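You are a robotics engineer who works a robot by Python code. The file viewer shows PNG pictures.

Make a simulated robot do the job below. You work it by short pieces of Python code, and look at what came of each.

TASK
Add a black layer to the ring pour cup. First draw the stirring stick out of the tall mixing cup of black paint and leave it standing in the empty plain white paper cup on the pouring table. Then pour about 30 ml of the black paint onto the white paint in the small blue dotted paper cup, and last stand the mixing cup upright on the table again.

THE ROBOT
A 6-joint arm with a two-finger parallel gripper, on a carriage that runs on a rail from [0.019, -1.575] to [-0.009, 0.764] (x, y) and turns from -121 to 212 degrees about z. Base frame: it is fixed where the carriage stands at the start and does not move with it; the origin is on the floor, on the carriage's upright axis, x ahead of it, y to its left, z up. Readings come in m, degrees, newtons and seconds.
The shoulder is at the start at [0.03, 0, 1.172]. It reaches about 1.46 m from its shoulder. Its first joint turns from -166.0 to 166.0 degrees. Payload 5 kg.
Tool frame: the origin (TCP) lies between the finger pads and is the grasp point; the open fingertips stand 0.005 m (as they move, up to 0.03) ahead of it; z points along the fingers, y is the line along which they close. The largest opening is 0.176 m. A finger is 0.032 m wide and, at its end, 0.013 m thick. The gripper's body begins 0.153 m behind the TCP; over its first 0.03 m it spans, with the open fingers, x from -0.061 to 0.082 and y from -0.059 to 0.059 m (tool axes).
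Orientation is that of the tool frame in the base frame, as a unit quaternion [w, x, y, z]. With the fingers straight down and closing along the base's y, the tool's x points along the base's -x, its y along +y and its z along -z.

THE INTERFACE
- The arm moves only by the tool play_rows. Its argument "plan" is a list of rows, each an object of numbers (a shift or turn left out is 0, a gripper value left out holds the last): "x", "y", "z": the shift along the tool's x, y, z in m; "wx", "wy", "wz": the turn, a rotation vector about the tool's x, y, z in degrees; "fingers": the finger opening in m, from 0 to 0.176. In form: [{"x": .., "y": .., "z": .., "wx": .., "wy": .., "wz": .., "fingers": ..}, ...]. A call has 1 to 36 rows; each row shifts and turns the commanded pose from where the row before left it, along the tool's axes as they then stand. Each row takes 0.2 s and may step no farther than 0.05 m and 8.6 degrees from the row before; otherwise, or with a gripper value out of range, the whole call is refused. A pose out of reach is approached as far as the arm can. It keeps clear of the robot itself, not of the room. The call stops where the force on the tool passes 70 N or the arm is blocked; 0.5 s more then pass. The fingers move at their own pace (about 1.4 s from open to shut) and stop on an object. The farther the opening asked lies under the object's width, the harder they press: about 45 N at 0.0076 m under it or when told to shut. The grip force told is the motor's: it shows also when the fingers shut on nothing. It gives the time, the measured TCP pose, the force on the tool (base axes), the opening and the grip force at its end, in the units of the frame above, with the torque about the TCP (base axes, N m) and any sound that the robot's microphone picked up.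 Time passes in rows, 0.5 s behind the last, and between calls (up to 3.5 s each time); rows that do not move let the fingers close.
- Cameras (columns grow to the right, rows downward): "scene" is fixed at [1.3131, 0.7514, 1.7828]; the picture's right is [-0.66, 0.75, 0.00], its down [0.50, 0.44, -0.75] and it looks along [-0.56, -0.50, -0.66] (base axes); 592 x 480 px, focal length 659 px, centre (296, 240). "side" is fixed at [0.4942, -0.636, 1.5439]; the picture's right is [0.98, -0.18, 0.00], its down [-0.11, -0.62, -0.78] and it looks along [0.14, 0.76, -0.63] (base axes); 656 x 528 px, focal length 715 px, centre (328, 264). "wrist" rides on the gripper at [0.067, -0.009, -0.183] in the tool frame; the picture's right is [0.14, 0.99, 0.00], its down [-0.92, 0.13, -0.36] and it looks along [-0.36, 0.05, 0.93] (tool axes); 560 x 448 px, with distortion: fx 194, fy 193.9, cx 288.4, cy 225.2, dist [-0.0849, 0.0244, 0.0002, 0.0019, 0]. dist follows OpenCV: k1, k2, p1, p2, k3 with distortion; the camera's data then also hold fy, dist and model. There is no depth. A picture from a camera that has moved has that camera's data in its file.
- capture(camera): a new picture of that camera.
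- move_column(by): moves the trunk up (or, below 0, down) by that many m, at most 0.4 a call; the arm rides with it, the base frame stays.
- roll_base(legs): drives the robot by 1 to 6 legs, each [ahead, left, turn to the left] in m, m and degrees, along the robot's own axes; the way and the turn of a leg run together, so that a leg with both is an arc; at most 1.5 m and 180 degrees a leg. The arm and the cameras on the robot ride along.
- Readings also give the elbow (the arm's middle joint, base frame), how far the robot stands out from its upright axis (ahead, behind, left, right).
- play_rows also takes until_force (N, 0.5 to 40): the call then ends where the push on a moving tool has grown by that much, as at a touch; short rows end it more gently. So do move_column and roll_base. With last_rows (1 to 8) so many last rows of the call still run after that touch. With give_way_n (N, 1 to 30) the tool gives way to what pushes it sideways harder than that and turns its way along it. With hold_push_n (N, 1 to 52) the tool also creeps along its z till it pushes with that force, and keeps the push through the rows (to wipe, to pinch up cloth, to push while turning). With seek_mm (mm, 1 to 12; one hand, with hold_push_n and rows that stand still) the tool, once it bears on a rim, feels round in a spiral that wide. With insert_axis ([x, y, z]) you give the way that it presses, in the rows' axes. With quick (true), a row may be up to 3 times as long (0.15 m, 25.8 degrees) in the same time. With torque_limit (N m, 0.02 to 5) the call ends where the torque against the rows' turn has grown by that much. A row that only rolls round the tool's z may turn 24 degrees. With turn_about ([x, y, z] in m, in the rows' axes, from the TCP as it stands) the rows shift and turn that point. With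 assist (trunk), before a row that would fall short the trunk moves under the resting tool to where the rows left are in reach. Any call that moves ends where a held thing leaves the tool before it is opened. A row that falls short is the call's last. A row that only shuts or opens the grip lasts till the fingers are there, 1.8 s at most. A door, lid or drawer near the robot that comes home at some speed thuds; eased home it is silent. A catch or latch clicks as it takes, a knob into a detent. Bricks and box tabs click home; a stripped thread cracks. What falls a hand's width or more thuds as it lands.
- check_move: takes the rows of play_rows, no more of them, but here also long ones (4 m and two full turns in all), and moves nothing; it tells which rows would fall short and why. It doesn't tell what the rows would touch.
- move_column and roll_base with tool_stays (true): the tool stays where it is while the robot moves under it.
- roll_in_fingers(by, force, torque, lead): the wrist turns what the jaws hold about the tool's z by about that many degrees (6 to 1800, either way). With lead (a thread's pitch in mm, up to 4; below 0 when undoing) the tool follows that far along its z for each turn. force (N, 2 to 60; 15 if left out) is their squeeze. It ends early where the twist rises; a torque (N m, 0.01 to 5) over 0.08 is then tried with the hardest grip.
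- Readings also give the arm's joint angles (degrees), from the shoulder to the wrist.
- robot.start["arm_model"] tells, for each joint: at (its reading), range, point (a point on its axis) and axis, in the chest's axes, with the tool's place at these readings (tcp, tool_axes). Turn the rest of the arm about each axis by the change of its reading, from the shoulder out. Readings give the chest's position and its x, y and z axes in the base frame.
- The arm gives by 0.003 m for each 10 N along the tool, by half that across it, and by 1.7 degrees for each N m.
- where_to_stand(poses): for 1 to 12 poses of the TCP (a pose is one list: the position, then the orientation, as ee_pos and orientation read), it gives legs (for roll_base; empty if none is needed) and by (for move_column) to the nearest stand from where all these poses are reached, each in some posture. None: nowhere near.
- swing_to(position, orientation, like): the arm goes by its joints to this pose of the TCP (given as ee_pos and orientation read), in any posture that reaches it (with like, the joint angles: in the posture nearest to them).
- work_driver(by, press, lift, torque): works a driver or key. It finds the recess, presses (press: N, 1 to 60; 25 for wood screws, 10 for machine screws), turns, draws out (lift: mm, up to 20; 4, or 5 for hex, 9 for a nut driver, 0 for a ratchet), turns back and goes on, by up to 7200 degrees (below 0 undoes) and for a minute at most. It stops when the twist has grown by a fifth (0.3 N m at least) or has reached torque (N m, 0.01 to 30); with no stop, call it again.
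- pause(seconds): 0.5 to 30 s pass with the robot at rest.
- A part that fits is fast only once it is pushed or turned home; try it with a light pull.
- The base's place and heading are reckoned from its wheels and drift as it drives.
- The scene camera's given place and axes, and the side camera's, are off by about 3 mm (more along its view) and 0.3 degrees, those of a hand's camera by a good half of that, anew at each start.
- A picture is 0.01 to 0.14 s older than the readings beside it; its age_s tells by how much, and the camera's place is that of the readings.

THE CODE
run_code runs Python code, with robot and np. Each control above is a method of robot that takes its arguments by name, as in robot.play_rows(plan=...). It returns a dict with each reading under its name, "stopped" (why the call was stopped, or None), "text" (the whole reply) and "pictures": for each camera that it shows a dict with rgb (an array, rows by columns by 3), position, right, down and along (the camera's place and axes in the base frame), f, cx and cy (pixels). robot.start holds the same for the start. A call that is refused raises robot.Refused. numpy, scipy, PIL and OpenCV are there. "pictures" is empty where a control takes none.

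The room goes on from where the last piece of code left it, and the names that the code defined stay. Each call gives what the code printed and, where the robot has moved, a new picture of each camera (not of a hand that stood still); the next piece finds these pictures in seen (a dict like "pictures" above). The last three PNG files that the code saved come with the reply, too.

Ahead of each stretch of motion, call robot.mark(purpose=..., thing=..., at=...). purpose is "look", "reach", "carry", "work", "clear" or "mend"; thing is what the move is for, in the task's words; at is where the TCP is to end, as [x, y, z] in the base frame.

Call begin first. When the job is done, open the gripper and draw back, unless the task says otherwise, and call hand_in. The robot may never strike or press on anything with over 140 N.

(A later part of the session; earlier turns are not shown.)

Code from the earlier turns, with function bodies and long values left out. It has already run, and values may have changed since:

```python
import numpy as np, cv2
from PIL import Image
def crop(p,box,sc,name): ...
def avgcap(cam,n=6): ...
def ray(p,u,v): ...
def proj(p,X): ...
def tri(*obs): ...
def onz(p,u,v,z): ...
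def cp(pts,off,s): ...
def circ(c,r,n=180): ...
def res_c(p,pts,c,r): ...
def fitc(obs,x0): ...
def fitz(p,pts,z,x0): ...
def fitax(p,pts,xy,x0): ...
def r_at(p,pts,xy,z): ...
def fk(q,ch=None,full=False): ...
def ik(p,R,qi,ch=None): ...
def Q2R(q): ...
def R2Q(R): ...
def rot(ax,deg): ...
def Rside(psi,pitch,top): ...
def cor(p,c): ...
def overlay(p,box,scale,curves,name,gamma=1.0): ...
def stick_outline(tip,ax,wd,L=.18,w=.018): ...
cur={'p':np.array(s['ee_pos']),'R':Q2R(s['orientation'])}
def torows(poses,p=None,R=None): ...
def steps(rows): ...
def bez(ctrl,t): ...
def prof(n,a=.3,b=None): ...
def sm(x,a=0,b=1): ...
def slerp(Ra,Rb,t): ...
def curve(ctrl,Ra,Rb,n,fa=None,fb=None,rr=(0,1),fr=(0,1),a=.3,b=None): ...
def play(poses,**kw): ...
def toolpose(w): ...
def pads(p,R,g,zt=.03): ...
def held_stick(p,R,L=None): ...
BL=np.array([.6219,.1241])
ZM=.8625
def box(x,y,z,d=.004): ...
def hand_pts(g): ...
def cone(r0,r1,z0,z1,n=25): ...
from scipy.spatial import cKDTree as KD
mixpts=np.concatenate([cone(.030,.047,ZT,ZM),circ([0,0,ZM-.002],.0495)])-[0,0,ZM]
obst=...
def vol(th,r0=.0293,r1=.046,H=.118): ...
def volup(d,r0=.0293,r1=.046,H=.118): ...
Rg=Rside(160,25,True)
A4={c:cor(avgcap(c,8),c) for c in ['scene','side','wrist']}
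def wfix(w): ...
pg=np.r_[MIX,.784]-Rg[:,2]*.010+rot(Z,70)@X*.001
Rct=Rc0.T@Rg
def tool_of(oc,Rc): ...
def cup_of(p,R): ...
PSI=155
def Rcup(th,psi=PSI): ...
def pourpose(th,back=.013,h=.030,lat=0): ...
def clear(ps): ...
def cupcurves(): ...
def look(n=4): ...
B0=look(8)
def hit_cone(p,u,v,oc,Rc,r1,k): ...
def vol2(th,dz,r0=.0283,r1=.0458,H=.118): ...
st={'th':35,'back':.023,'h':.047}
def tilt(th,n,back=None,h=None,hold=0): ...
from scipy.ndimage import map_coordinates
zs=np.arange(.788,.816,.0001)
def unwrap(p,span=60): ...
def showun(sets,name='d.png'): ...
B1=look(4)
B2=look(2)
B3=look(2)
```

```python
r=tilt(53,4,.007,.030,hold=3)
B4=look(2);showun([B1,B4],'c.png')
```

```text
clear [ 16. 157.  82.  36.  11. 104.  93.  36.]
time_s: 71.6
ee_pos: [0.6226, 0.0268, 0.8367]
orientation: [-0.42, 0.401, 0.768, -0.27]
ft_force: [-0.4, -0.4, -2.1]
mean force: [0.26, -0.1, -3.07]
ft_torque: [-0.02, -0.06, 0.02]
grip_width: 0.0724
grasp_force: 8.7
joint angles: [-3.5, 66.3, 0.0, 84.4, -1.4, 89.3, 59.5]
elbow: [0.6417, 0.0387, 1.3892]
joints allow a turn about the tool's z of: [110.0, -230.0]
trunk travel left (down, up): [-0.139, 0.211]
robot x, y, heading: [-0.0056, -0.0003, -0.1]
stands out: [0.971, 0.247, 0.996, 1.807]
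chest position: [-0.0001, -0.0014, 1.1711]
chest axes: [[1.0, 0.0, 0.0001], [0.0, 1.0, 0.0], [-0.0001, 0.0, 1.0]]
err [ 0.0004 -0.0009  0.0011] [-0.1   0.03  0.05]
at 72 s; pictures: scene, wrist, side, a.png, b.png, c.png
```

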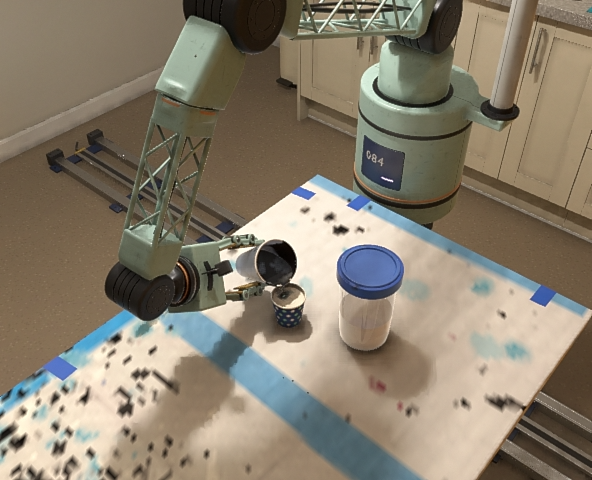

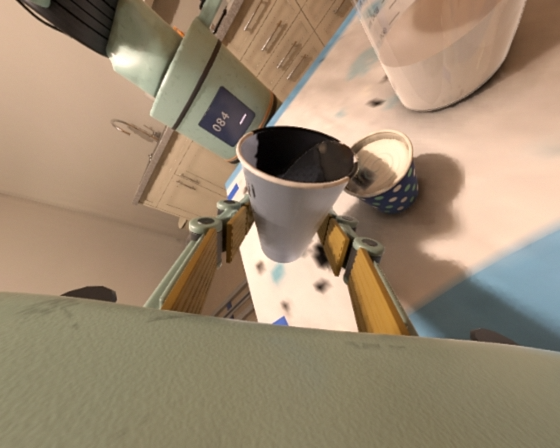

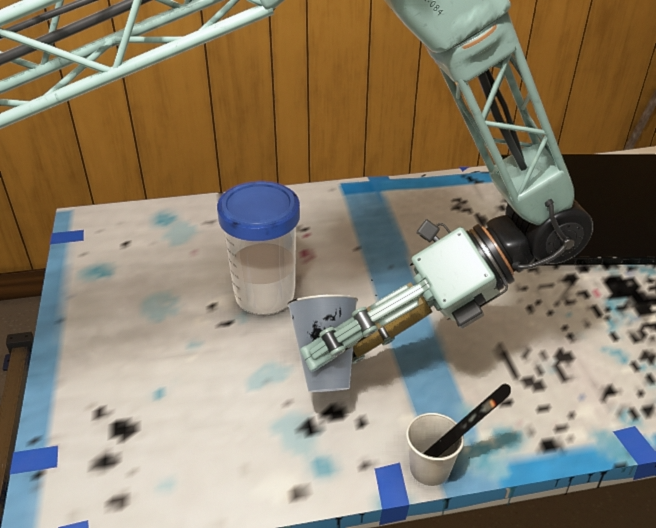

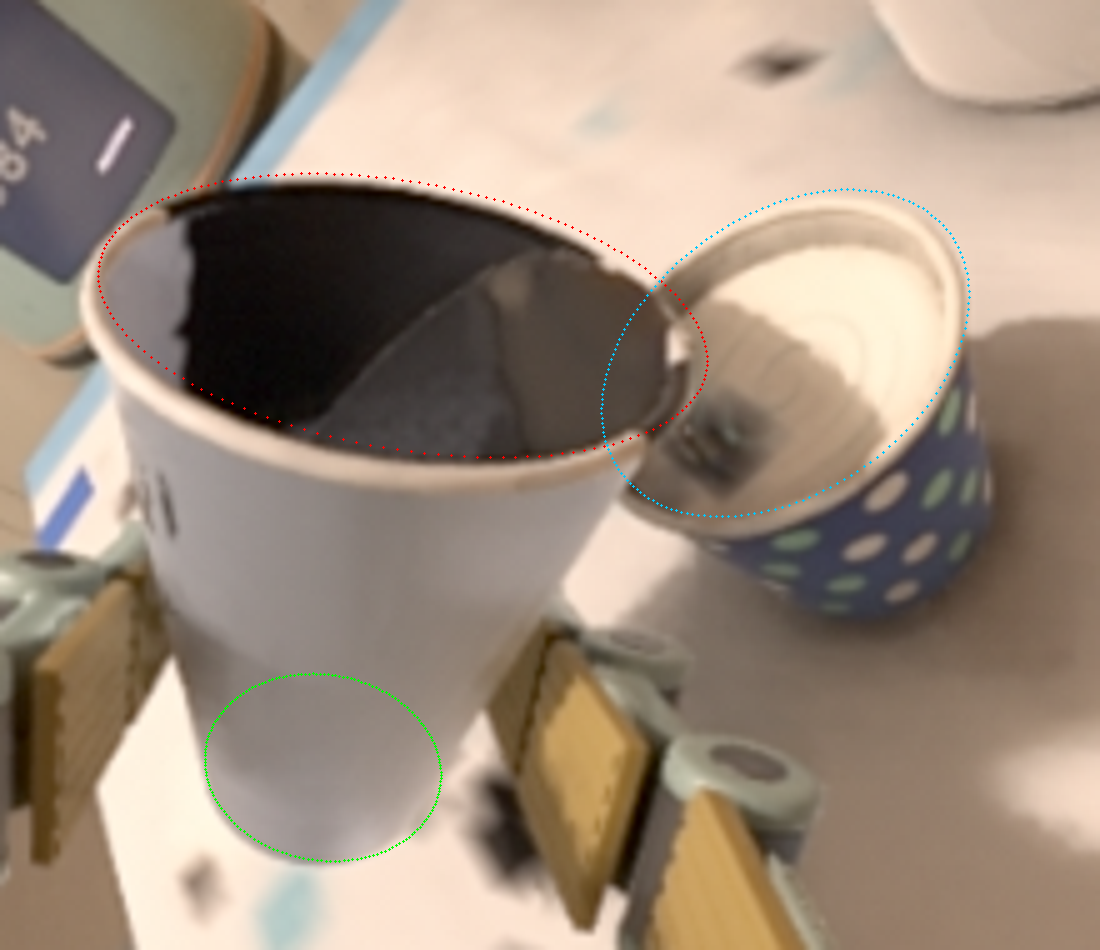

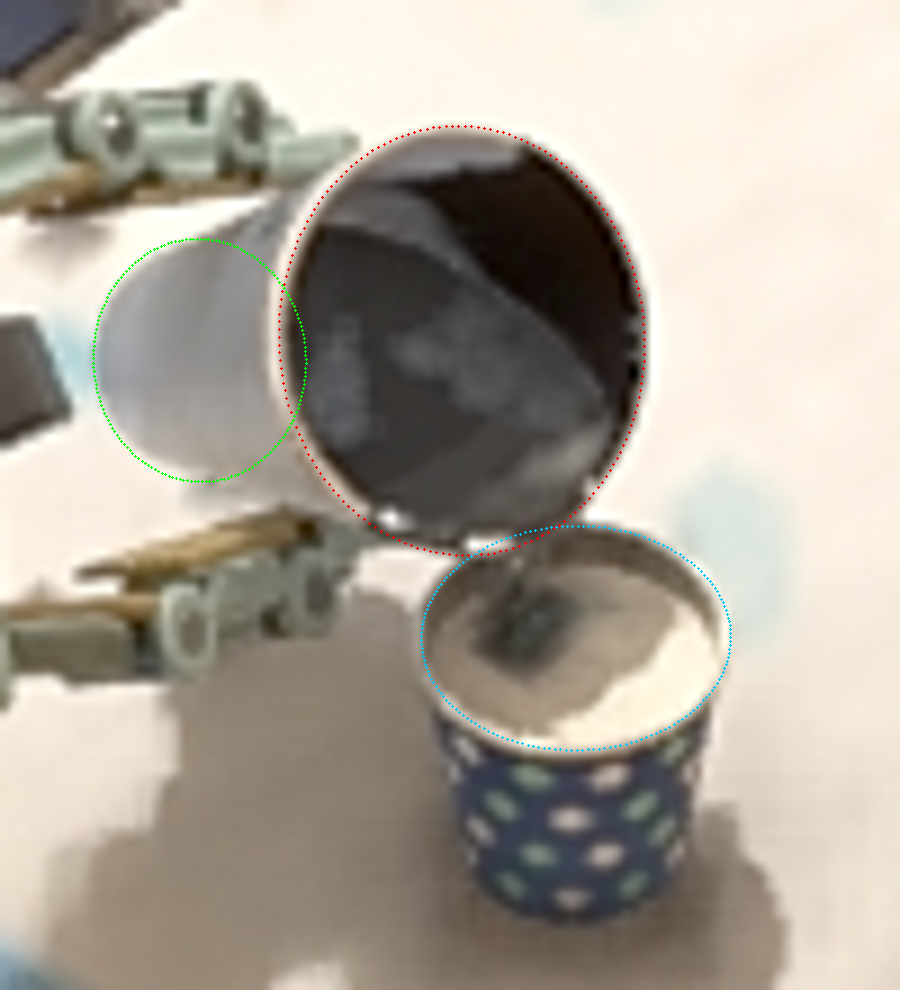

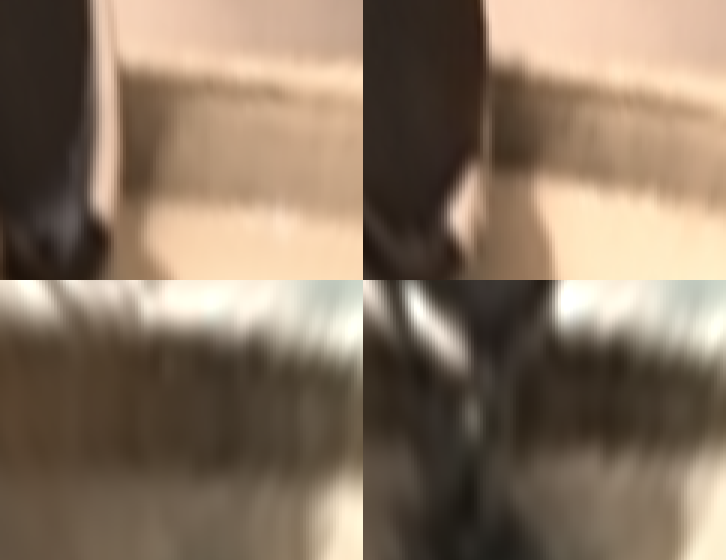

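```python
from scipy.ndimage import gaussian_filter
zr=zs[::-1]
def edges(p):
    g=gaussian_filter(unwrap(p).mean(2),(3,2.5));return np.gradient(g,axis=0)
def lev_scene(p):
    d=edges(p);m=(zr<.8085)&(zr>.794)
    return float(np.median([zr[m][np.argmax(d[m,c])] for c in range(60,100,2)]))
def gap_wrist(p):
    d=edges(p);o=[]
    for c in range(66,104,2):
        m=(zr<.812)&(zr>.803);a=zr[m][np.argmin(d[m,c])]
        m=(zr<a-.0008)&(zr>a-.015);o.append(a-zr[m][np.argmax(d[m,c])])
    return float(np.median(o))
L0=np.mean([lev_scene(B['scene']) for B in (B0,B1,B2,B3)]);G0=np.mean([gap_wrist(B['wrist']) for B in (B1,B2,B3)])
def vols(A): return round((lev_scene(A['scene'])-L0)*3380,1),round((G0-gap_wrist(A['wrist']))*3380,1)
def snap(): return {c:cor(avgcap(c,1),c) for c in ['scene','wrist']}
print(L0,G0,[vols(B) for B in (B0,B1,B2,B3,B4)])
H=[]
for i in range(8):
    A=snap();v=vols(A);H.append((A,v));V=np.mean(v)
    inc=V-np.mean(H[-2][1]) if len(H)>1 else (V-8)/3.5*.5
    print(i,v,round(inc,1))
    if V+1.3*max(inc,0)>=28.5:
        tilt(43,4,.009,.036);print('tilted back');break
    if len(H)>=3 and V-np.mean(H[-3][1])<1.2 and V<24: break
    print(robot.pause(seconds=.5)['time_s'])
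B5=look(2);print(vols(B5));showun([B1,B5],'c.png')
```

```text
0.7959874999999992 0.01279999999999859 [(np.float64(-0.3), np.float64(1.7)), (np.float64(0.0), np.float64(0.3)), (np.float64(0.0), np.float64(0.0)), (np.float64(0.2), np.float64(-0.3)), (np.float64(9.0), np.float64(8.4))]
0 (np.float64(31.3), np.float64(28.7)) 3.1
clear [ 12. 153.  64.  31.  11. 104.  94.  27.]
time_s: 77.3
ee_pos: [0.6243, 0.0278, 0.827]
orientation: [-0.445, 0.366, 0.793, -0.198]
ft_force: [-0.7, 0.3, -1.5]
ft_torque: [-0.01, -0.08, -0.02]
grip_width: 0.0724
grasp_force: 9.1
joint angles: [-1.6, 66.2, 0.0, 85.1, 2.0, 87.1, 49.9]
elbow: [0.6417, 0.0196, 1.3943]
joints allow a turn about the tool's z of: [120.0, -220.0]
trunk travel left (down, up): [-0.139, 0.211]
robot x, y, heading: [-0.0056, -0.0003, -0.1]
stands out: [0.964, 0.247, 0.996, 1.807]
chest position: [-0.0001, -0.0014, 1.1711]
chest axes: [[1.0, 0.0, 0.0001], [0.0, 1.0, 0.0], [-0.0001, 0.0, 1.0]]
err [0.0021 0.0001 0.0008] [-0.11 -0.34  0.01]
tilted back
(np.float64(23.9), np.float64(31.1))
at 78 s; pictures: scene, wrist, side, a.png, b.png, c.png
```

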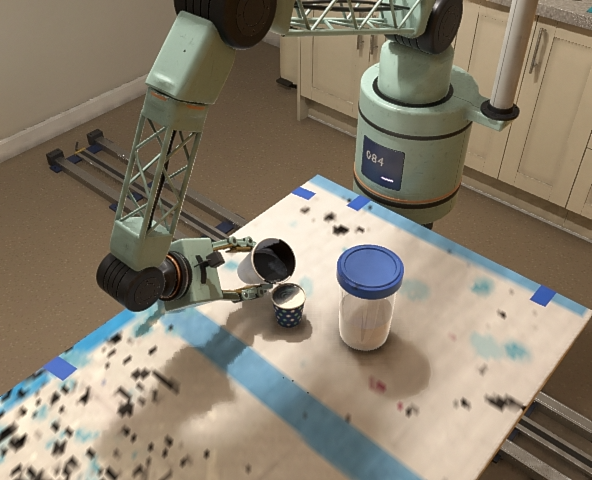

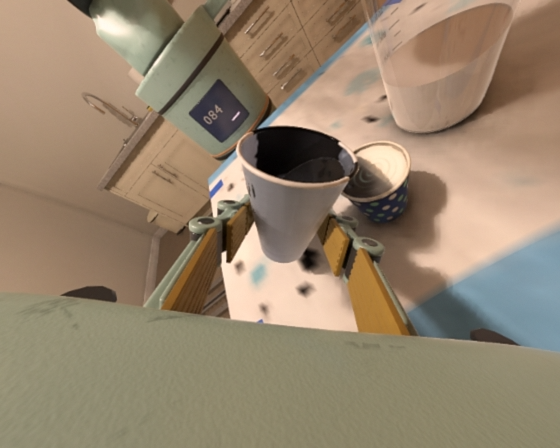

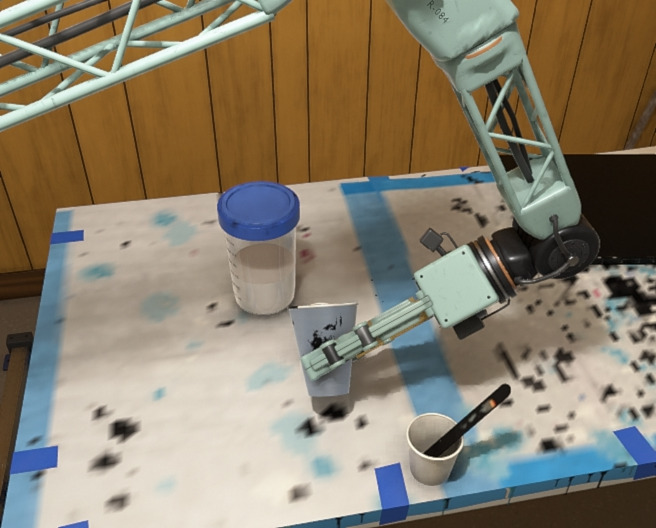

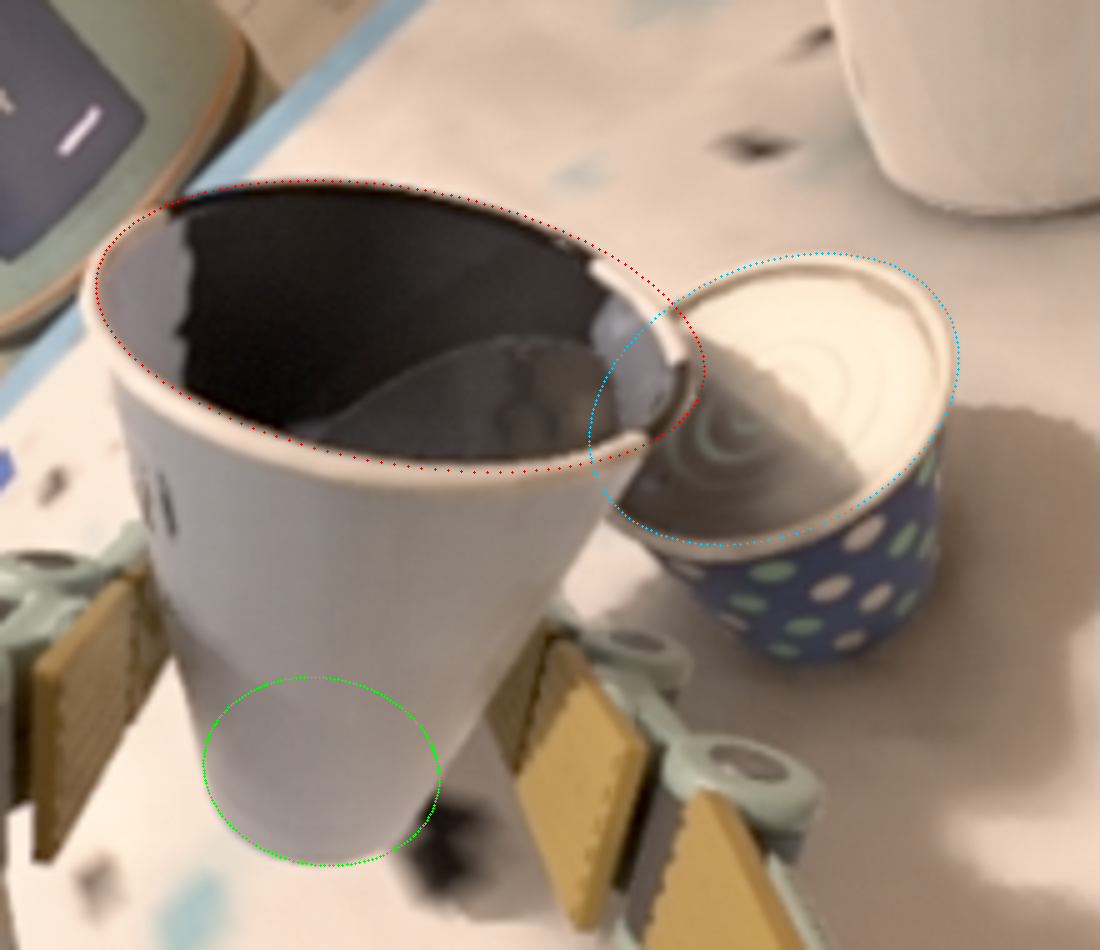

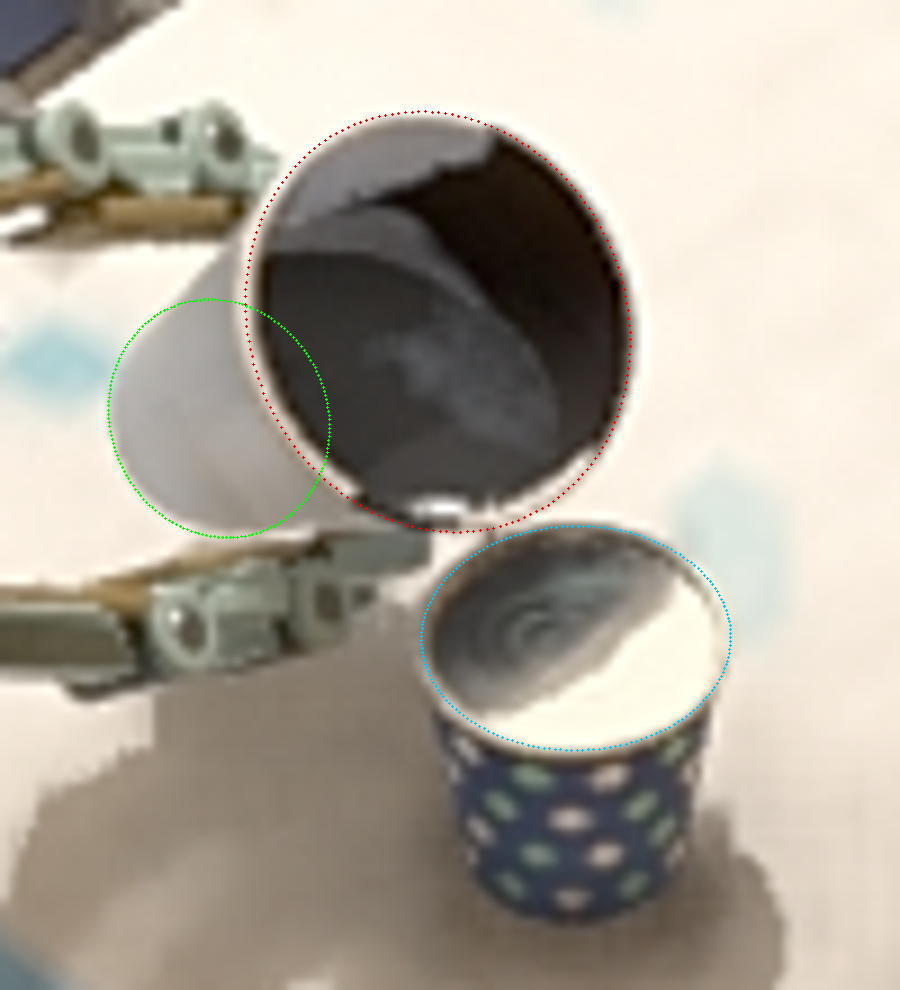

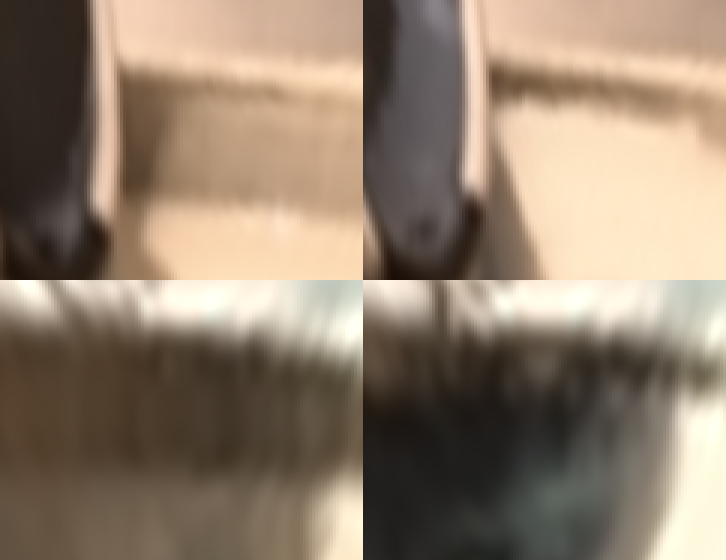

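```python
B6=look(6);print(vols(B6));showun([B1,H[0][0],B6],'c.png')
crop(B6['scene'],(240,230,320,335),10,'b.png');crop(B6['wrist'],(310,120,430,230),9,'a.png')
```

```text
(np.float64(31.8), np.float64(30.8))
at 79 s; pictures: c.png, b.png, a.png
```

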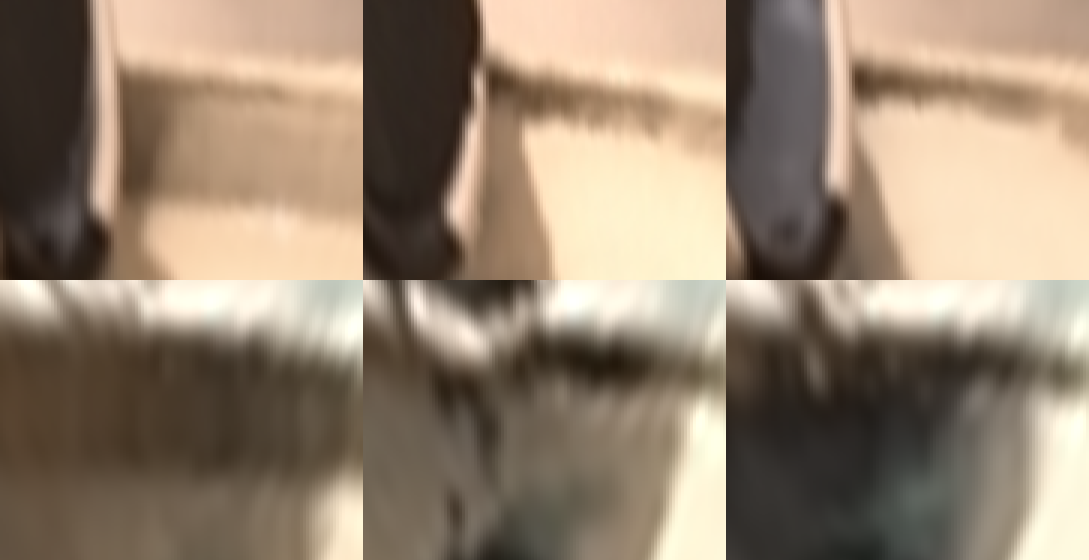

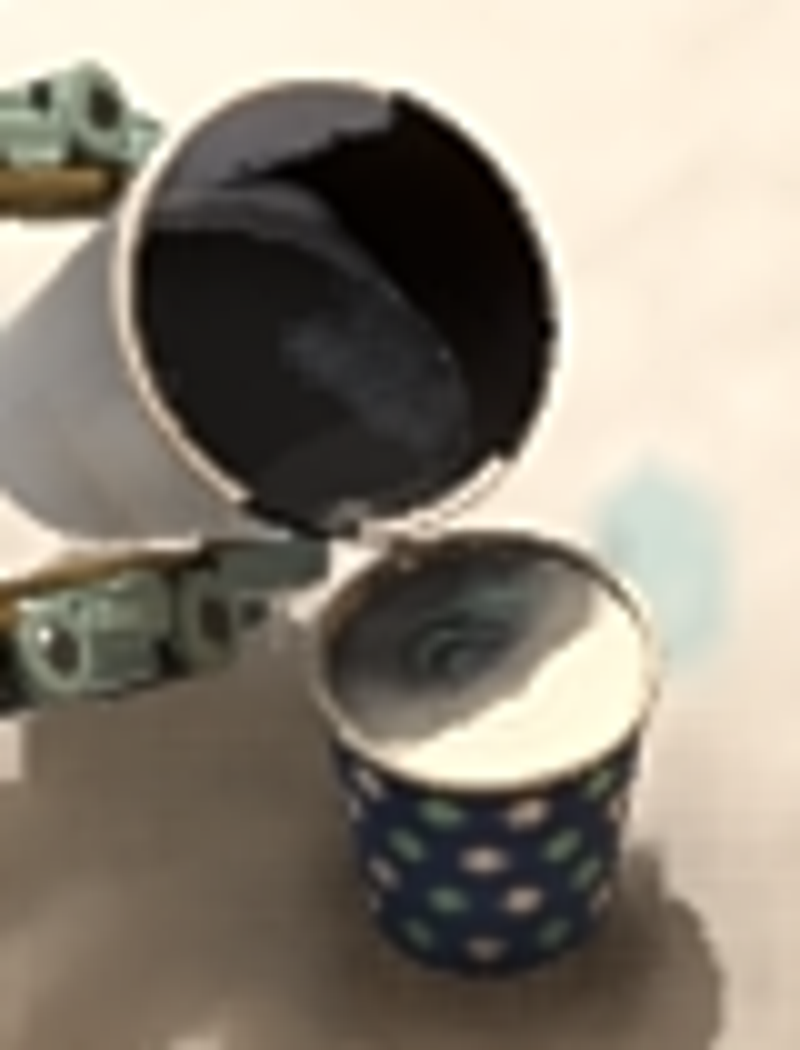

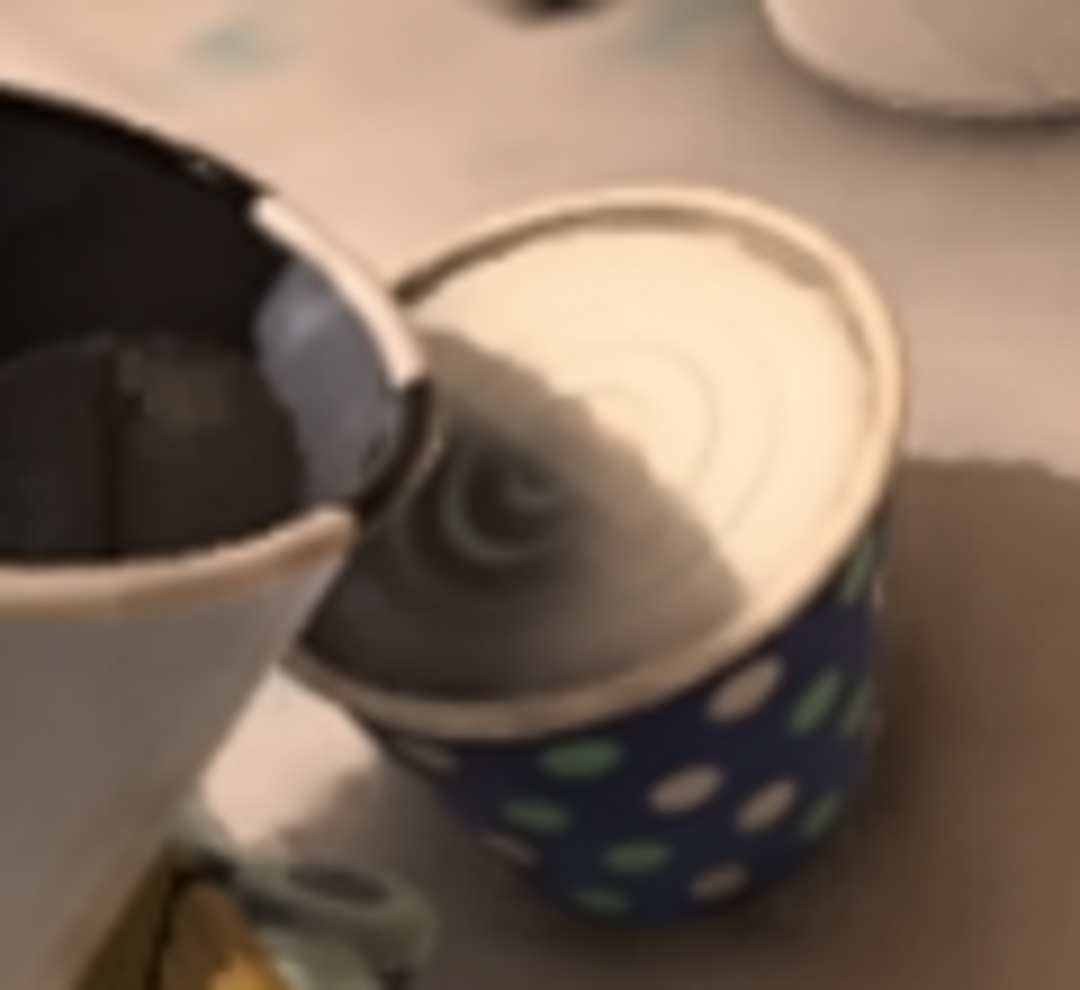

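```python
print(robot.pause(seconds=2.5)['text'])
B7=look(3);print(vols(B7))
ims=[np.array(Image.fromarray(B['scene']['rgb'].astype(np.uint8)).crop((255,262,315,335)).resize((420,511),Image.BICUBIC)) for B in (B4,H[0][0],B5,B6,B7,B1)]
Image.fromarray(np.concatenate([np.concatenate(ims[:3],1),np.concatenate(ims[3:],1)],0)).save('b.png');crop(B7['wrist'],(290,120,430,270),7,'a.png')
```

```text
time_s: 81.9
ee_pos: [0.6244, 0.0279, 0.8269]
orientation: [-0.445, 0.366, 0.793, -0.198]
ft_force: [-0.3, 0.0, -2.3]
mean force: [0.06, -0.11, -2.64]
ft_torque: [-0.02, -0.03, 0.02]
grip_width: 0.0724
grasp_force: 8.5
joint angles: [-1.6, 66.2, 0.0, 85.2, 2.0, 87.0, 50.0]
elbow: [0.6417, 0.0196, 1.3943]
trunk travel left (down, up): [-0.139, 0.211]
robot x, y, heading: [-0.0056, -0.0003, -0.1]
stands out: [0.964, 0.247, 0.996, 1.807]
chest position: [0.0001, -0.0014, 1.1711]
chest axes: [[1.0, 0.0, -0.0001], [0.0, 1.0, 0.0], [0.0001, 0.0, 1.0]]
(np.float64(31.6), np.float64(30.8))
at 82 s; pictures: scene, wrist, side, c.png, b.png, a.png
```

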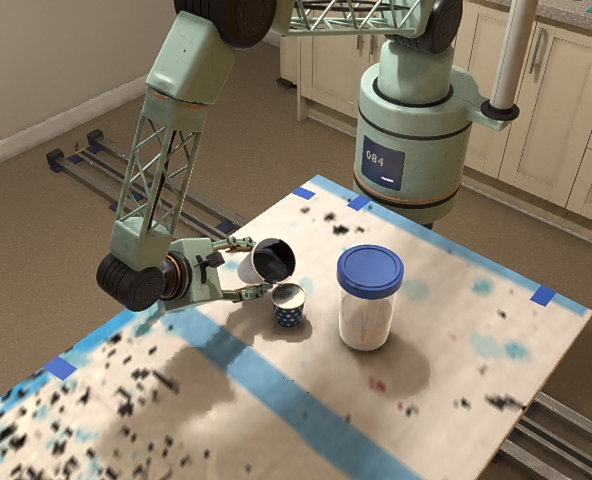

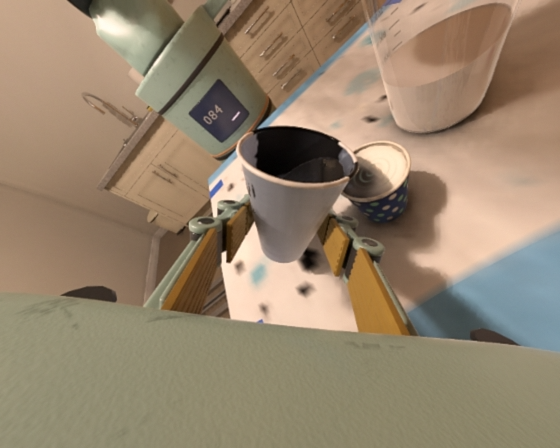

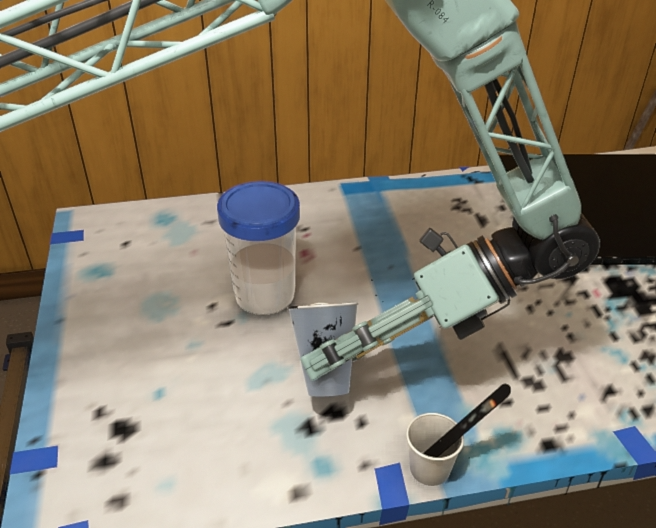

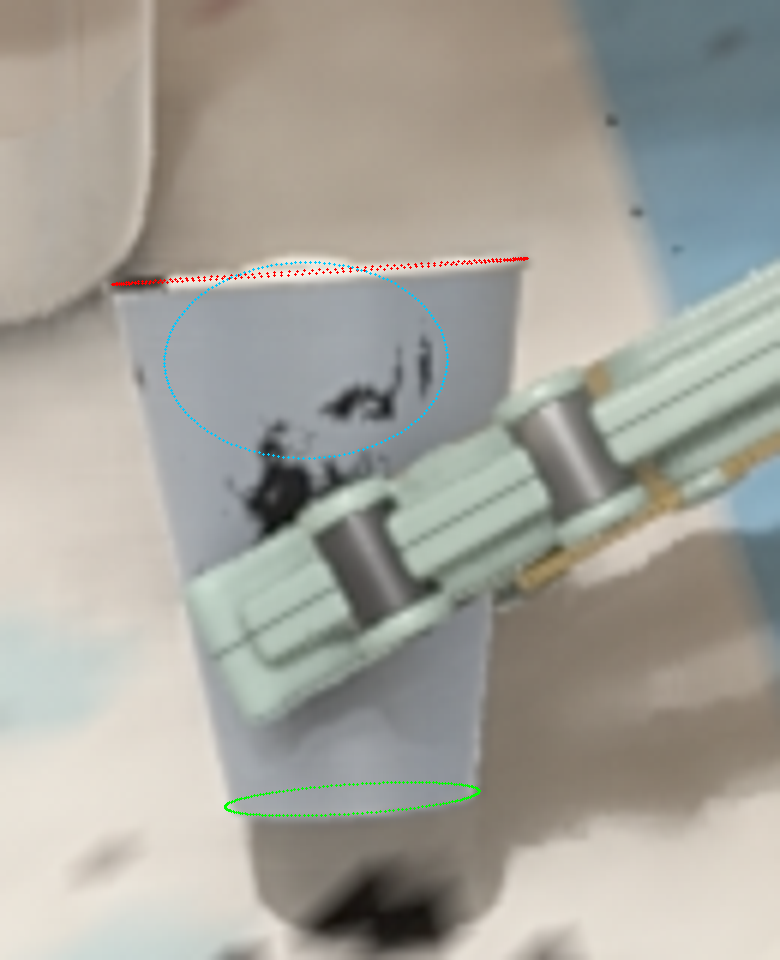

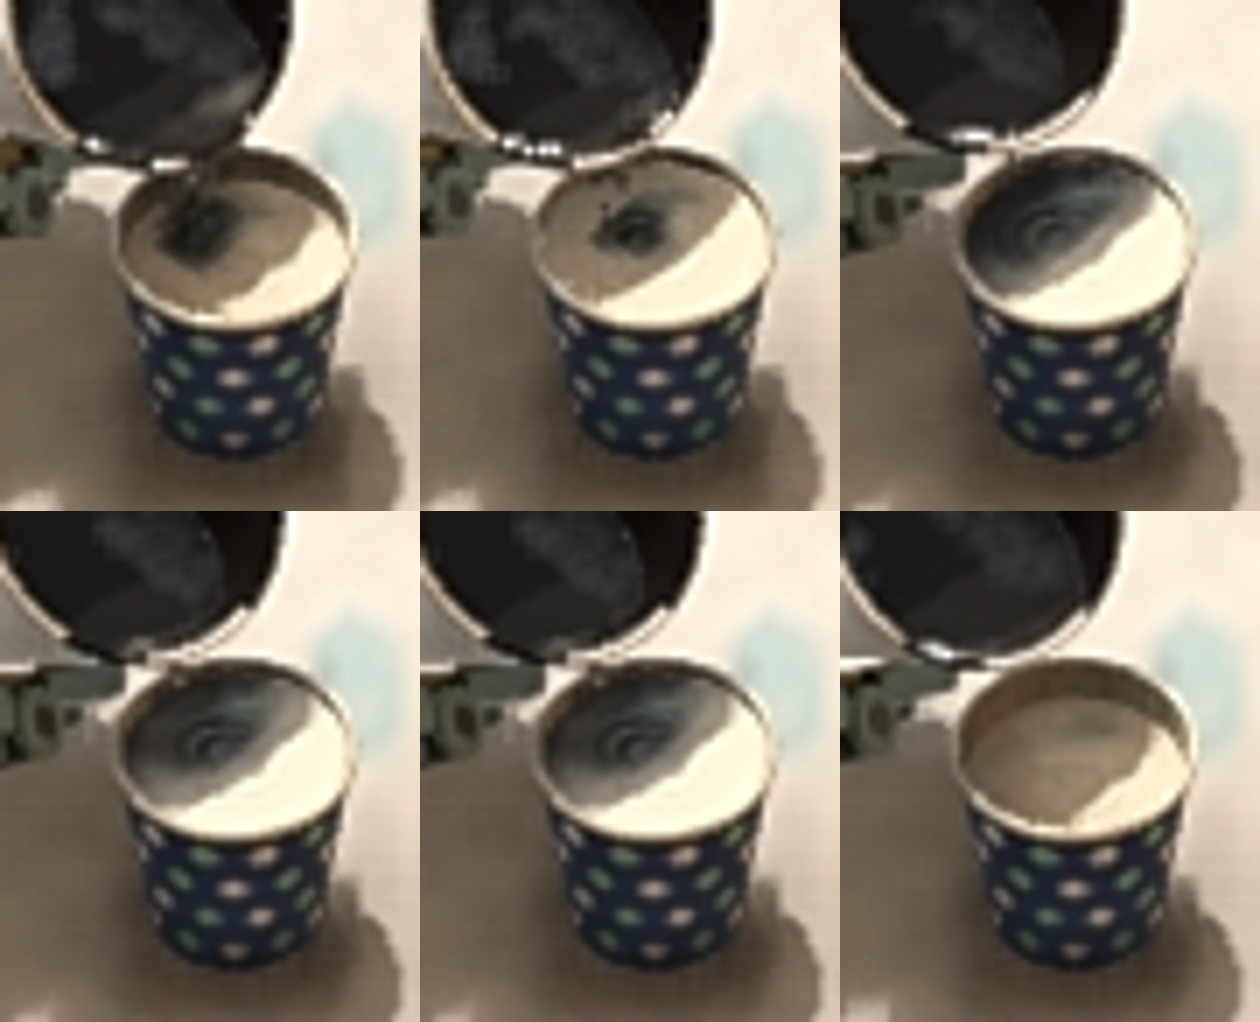

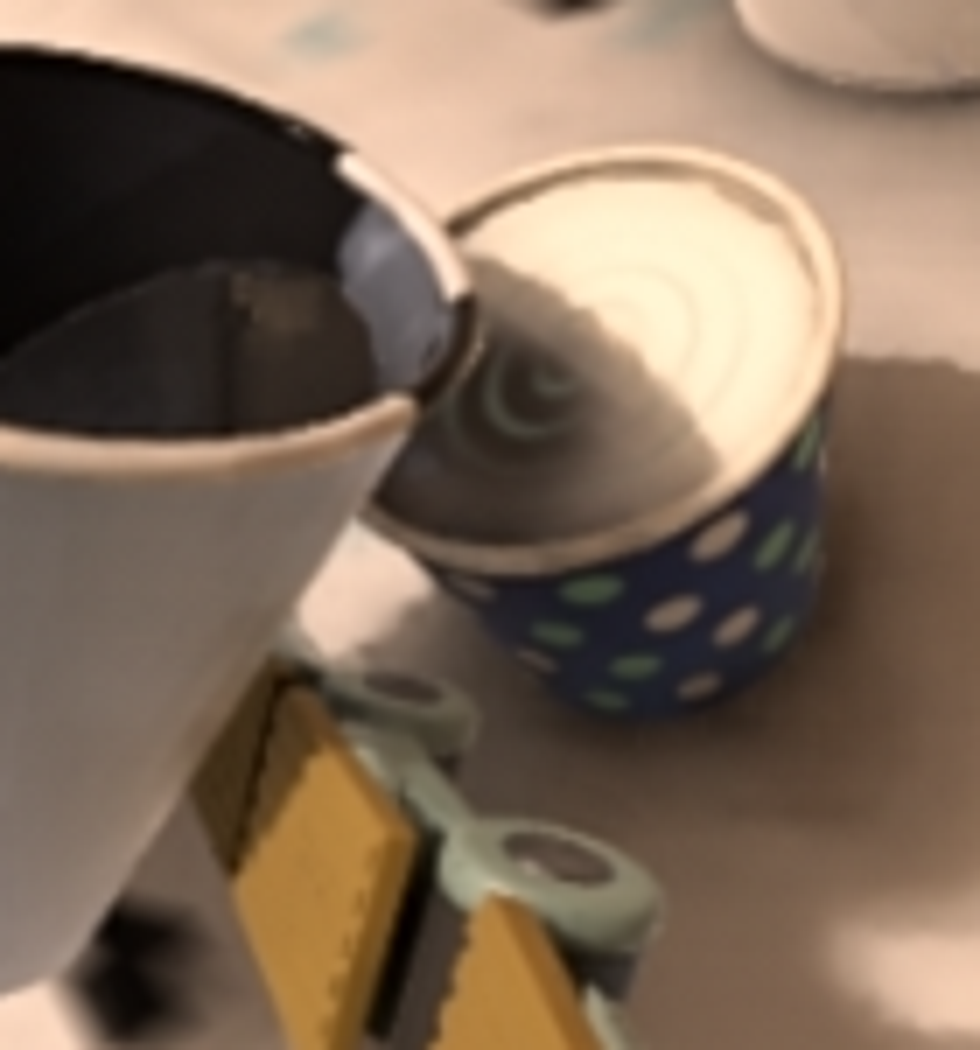

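```python
p0=cur['p'].copy();pend=pg+[0,0,.012];N=36
base=curve([p0,p0+[.005,-.06,.05],[.69,.0,.94],[.80,.22,.91],[.74,.48,.92],pend+[0,0,.07],pend],Rg,Rg,N,a=.35,b=.3)
ps=[(p,Rcup(43*(1-sm((i+1)/N,.0,.5)),PSI+(160-PSI)*sm((i+1)/N,0,.4))@Rct) for i,(p,_,_) in enumerate(base)]
c=clear(ps);rows=torows(ps);print(steps(rows));print(c[:14].T,c.min(0));print(robot.check_move(plan=rows)['text'])
assert c[:,[0,4]].min()>=10 and c[:,[1,2,5,6]].min()>=35
robot.mark(purpose='carry',thing='mixing cup of black paint',at=list(pg))
r=play(ps)
if not r['stopped']:
    r=play([(pg+[0,0,z],Rg) for z in (.009,.006,.004,.0025,.001,0,-.0007)],until_force=4)
    print(robot.pause(seconds=.6)['text'])
```

```text
(np.float64(0.0235), np.float64(3.6), 36)
[[ 13.  14.  17.  25.  34.  42.  48.  50.  52.  57.  66.  74.  81.  80.]
 [154. 156. 160. 164. 169. 170. 166. 156. 145. 133. 122. 112. 104.  98.]
 [ 63.  61.  58.  54.  52.  54.  57.  62.  67.  75.  88. 105. 124. 144.]
 [ 32.  36.  41.  50.  62.  75.  88. 100. 109. 117. 124. 129. 134. 138.]
 [ 12.  17.  25.  36.  48.  57.  60.  57.  48.  42.  42.  45.  49.  54.]
 [107. 110. 116. 121. 125. 128. 127. 123. 116. 109. 102.  96.  90.  82.]
 [ 96.  93.  89.  84.  78.  76.  78.  87.  99. 115. 134. 155. 178. 201.]
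 [ 28.  31.  36.  43.  54.  66.  77.  87.  95. 101. 106. 111. 114. 117.]] [13. 49. 52. 32. 12. 51. 76. 11.]
every row is in reach
time_s: 89.4
ee_pos: [0.5758, 0.4742, 0.8018]
orientation: [-0.528, 0.146, 0.831, 0.092]
ft_force: [-0.5, -1.6, -3.2]
ft_torque: [-0.04, -0.03, -0.04]
grip_width: 0.0724
grasp_force: 8.6
joint angles: [-24.1, 72.3, 0.0, 77.6, 39.0, 87.8, 20.5]
elbow: [0.6061, 0.2564, 1.3266]
joints allow a turn about the tool's z of: [150.0, -190.0]
trunk travel left (down, up): [-0.139, 0.211]
robot x, y, heading: [-0.0056, -0.0003, -0.1]
stands out: [0.922, 0.247, 0.996, 1.807]
chest position: [0.0001, -0.0014, 1.1711]
chest axes: [[1.0, 0.0, -0.0001], [0.0, 1.0, 0.0], [0.0001, 0.0, 1.0]]
err [0.0023 0.0005 0.0016] [-0.12 -0.12  0.12]
time_s: 91.7
ee_pos: [0.5745, 0.4744, 0.7893]
orientation: [-0.529, 0.146, 0.831, 0.091]
ft_force: [0.8, 1.0, 0.1]
ft_torque: [-0.06, 0.01, -0.01]
grip_width: 0.0724
grasp_force: 8.6
joint angles: [-24.1, 73.2, 0.0, 77.0, 39.0, 87.5, 20.4]
elbow: [0.6092, 0.2592, 1.3157]
joints allow a turn about the tool's z of: [150.0, -190.0]
trunk travel left (down, up): [-0.139, 0.211]
robot x, y, heading: [-0.0056, -0.0003, -0.1]
stands out: [0.921, 0.247, 0.996, 1.807]
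chest position: [0.0, -0.0014, 1.1711]
chest axes: [[1.0, 0.0, 0.0], [0.0, 1.0, 0.0], [0.0, 0.0, 1.0]]
stopped in row 7: the force on the tool changed by as much as was asked; the commanded pose now lies on the row's line, as far along as the tool got
err [0.001  0.0007 0.0018] [-0.2  -0.    0.19]
time_s: 92.3
ee_pos: [0.5745, 0.4744, 0.7893]
orientation: [-0.528, 0.147, 0.831, 0.092]
ft_force: [0.6, 0.3, -0.5]
mean force: [0.26, 0.11, 0.15]
ft_torque: [-0.03, 0.04, 0.05]
grip_width: 0.0724
grasp_force: 8.5
joint angles: [-24.1, 73.2, 0.0, 77.0, 39.0, 87.5, 20.4]
elbow: [0.6092, 0.2592, 1.3157]
trunk travel left (down, up): [-0.139, 0.211]
robot x, y, heading: [-0.0056, -0.0003, -0.1]
stands out: [0.921, 0.247, 0.996, 1.807]
chest position: [0.0, -0.0014, 1.1711]
chest axes: [[1.0, 0.0, 0.0], [0.0, 1.0, 0.0], [0.0, 0.0, 1.0]]
at 92 s; pictures: scene, wrist, side
```

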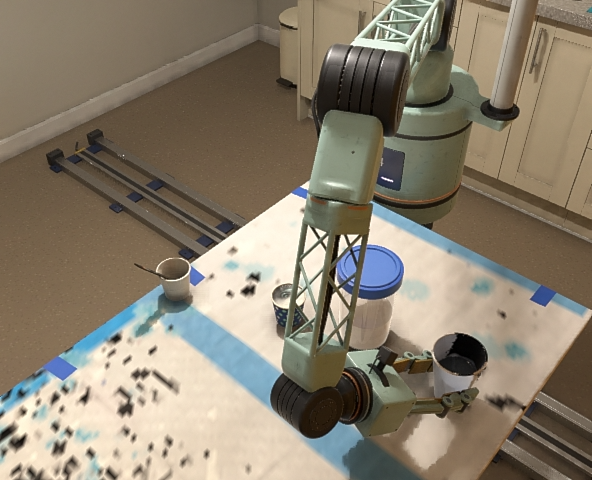

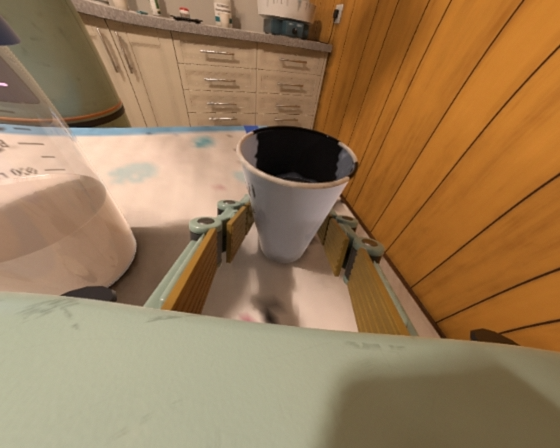

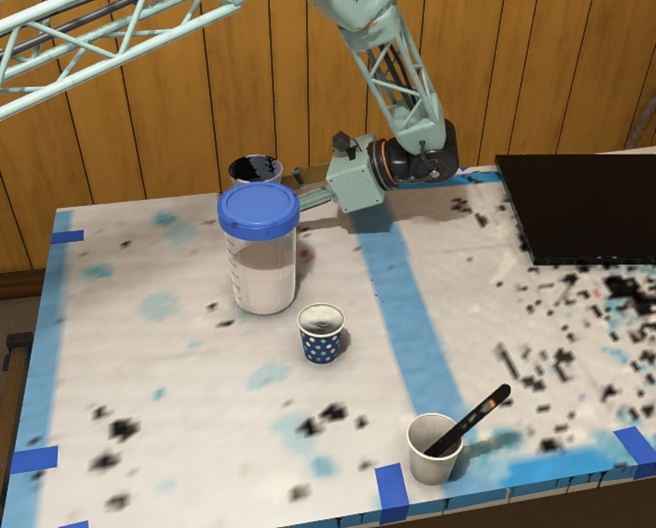

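```python
p0=cur['p'].copy();R0_=cur['R'];zt=R0_[:,2];pend=p0-zt*.16+[0,0,.10]
ps=[(p0,R0_,.085),(p0,R0_,.125)]+curve([p0,p0-zt*.14,pend],R0_,R0_,10)
kd=KD(mixpts+[.5648,.478,ZM]);hp=hand_pts(.125)
cl=np.array([[kd.query(hp@P_[1].T+P_[0])[0].min(),obst['jar'].query(hp@P_[1].T+P_[0])[0].min()] for P_ in ps]);print(cl.min(0),steps(torows(ps)));assert cl.min()>.012
robot.mark(purpose='clear',thing='mixing cup of black paint',at=list(pend))
r=play(ps)
F={c:cor(avgcap(c,6),c) for c in ['scene','side','wrist']}
def pair(a,b,box,scale,name):
    ims=[np.array(Image.fromarray(p['rgb'].astype(np.uint8)).crop(box).resize(((box[2]-box[0])*scale,(box[3]-box[1])*scale),Image.BICUBIC)) for p in (a,b)];Image.fromarray(np.concatenate(ims,1)).save(name)
pair(A4['side'],F['side'],(280,285,365,385),7,'a.png')
pair(A4['scene'],F['scene'],(420,320,500,415),7,'b.png')
Image.fromarray(np.clip(np.concatenate([np.repeat(unwrap(A['side']),3,1) for A in (A4,F)],1),0,255).astype(np.uint8)).save('c.png')
print('side ml',(lev_scene(F['side'])-lev_scene(A4['side']))*3380)
```

```text
[0.023  0.0566] (np.float64(0.0294), np.float64(0.0), 12)
time_s: 95.7
ee_pos: [0.7115, 0.4249, 0.9594]
orientation: [-0.526, 0.147, 0.833, 0.091]
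ft_force: [0.3, -0.5, 1.5]
ft_torque: [-0.06, -0.02, 0.0]
grip_width: 0.1252
grasp_force: 0.1
joint angles: [-18.5, 69.0, 0.0, 59.9, 35.7, 106.3, 30.4]
elbow: [0.6214, 0.2016, 1.3615]
joints allow a turn about the tool's z of: [140.0, -200.0]
trunk travel left (down, up): [-0.139, 0.211]
robot x, y, heading: [-0.0056, -0.0003, -0.1]
stands out: [1.054, 0.247, 0.996, 1.807]
chest position: [-0.0001, -0.0014, 1.1711]
chest axes: [[1.0, 0.0, 0.0001], [0.0, 1.0, 0.0], [-0.0001, 0.0, 1.0]]
err [ 0.0006 -0.0006  0.0023] [-0.13 -0.4  -0.09]
side ml 32.447999999996426
at 96 s; pictures: scene, wrist, side, a.png, b.png, c.png
```

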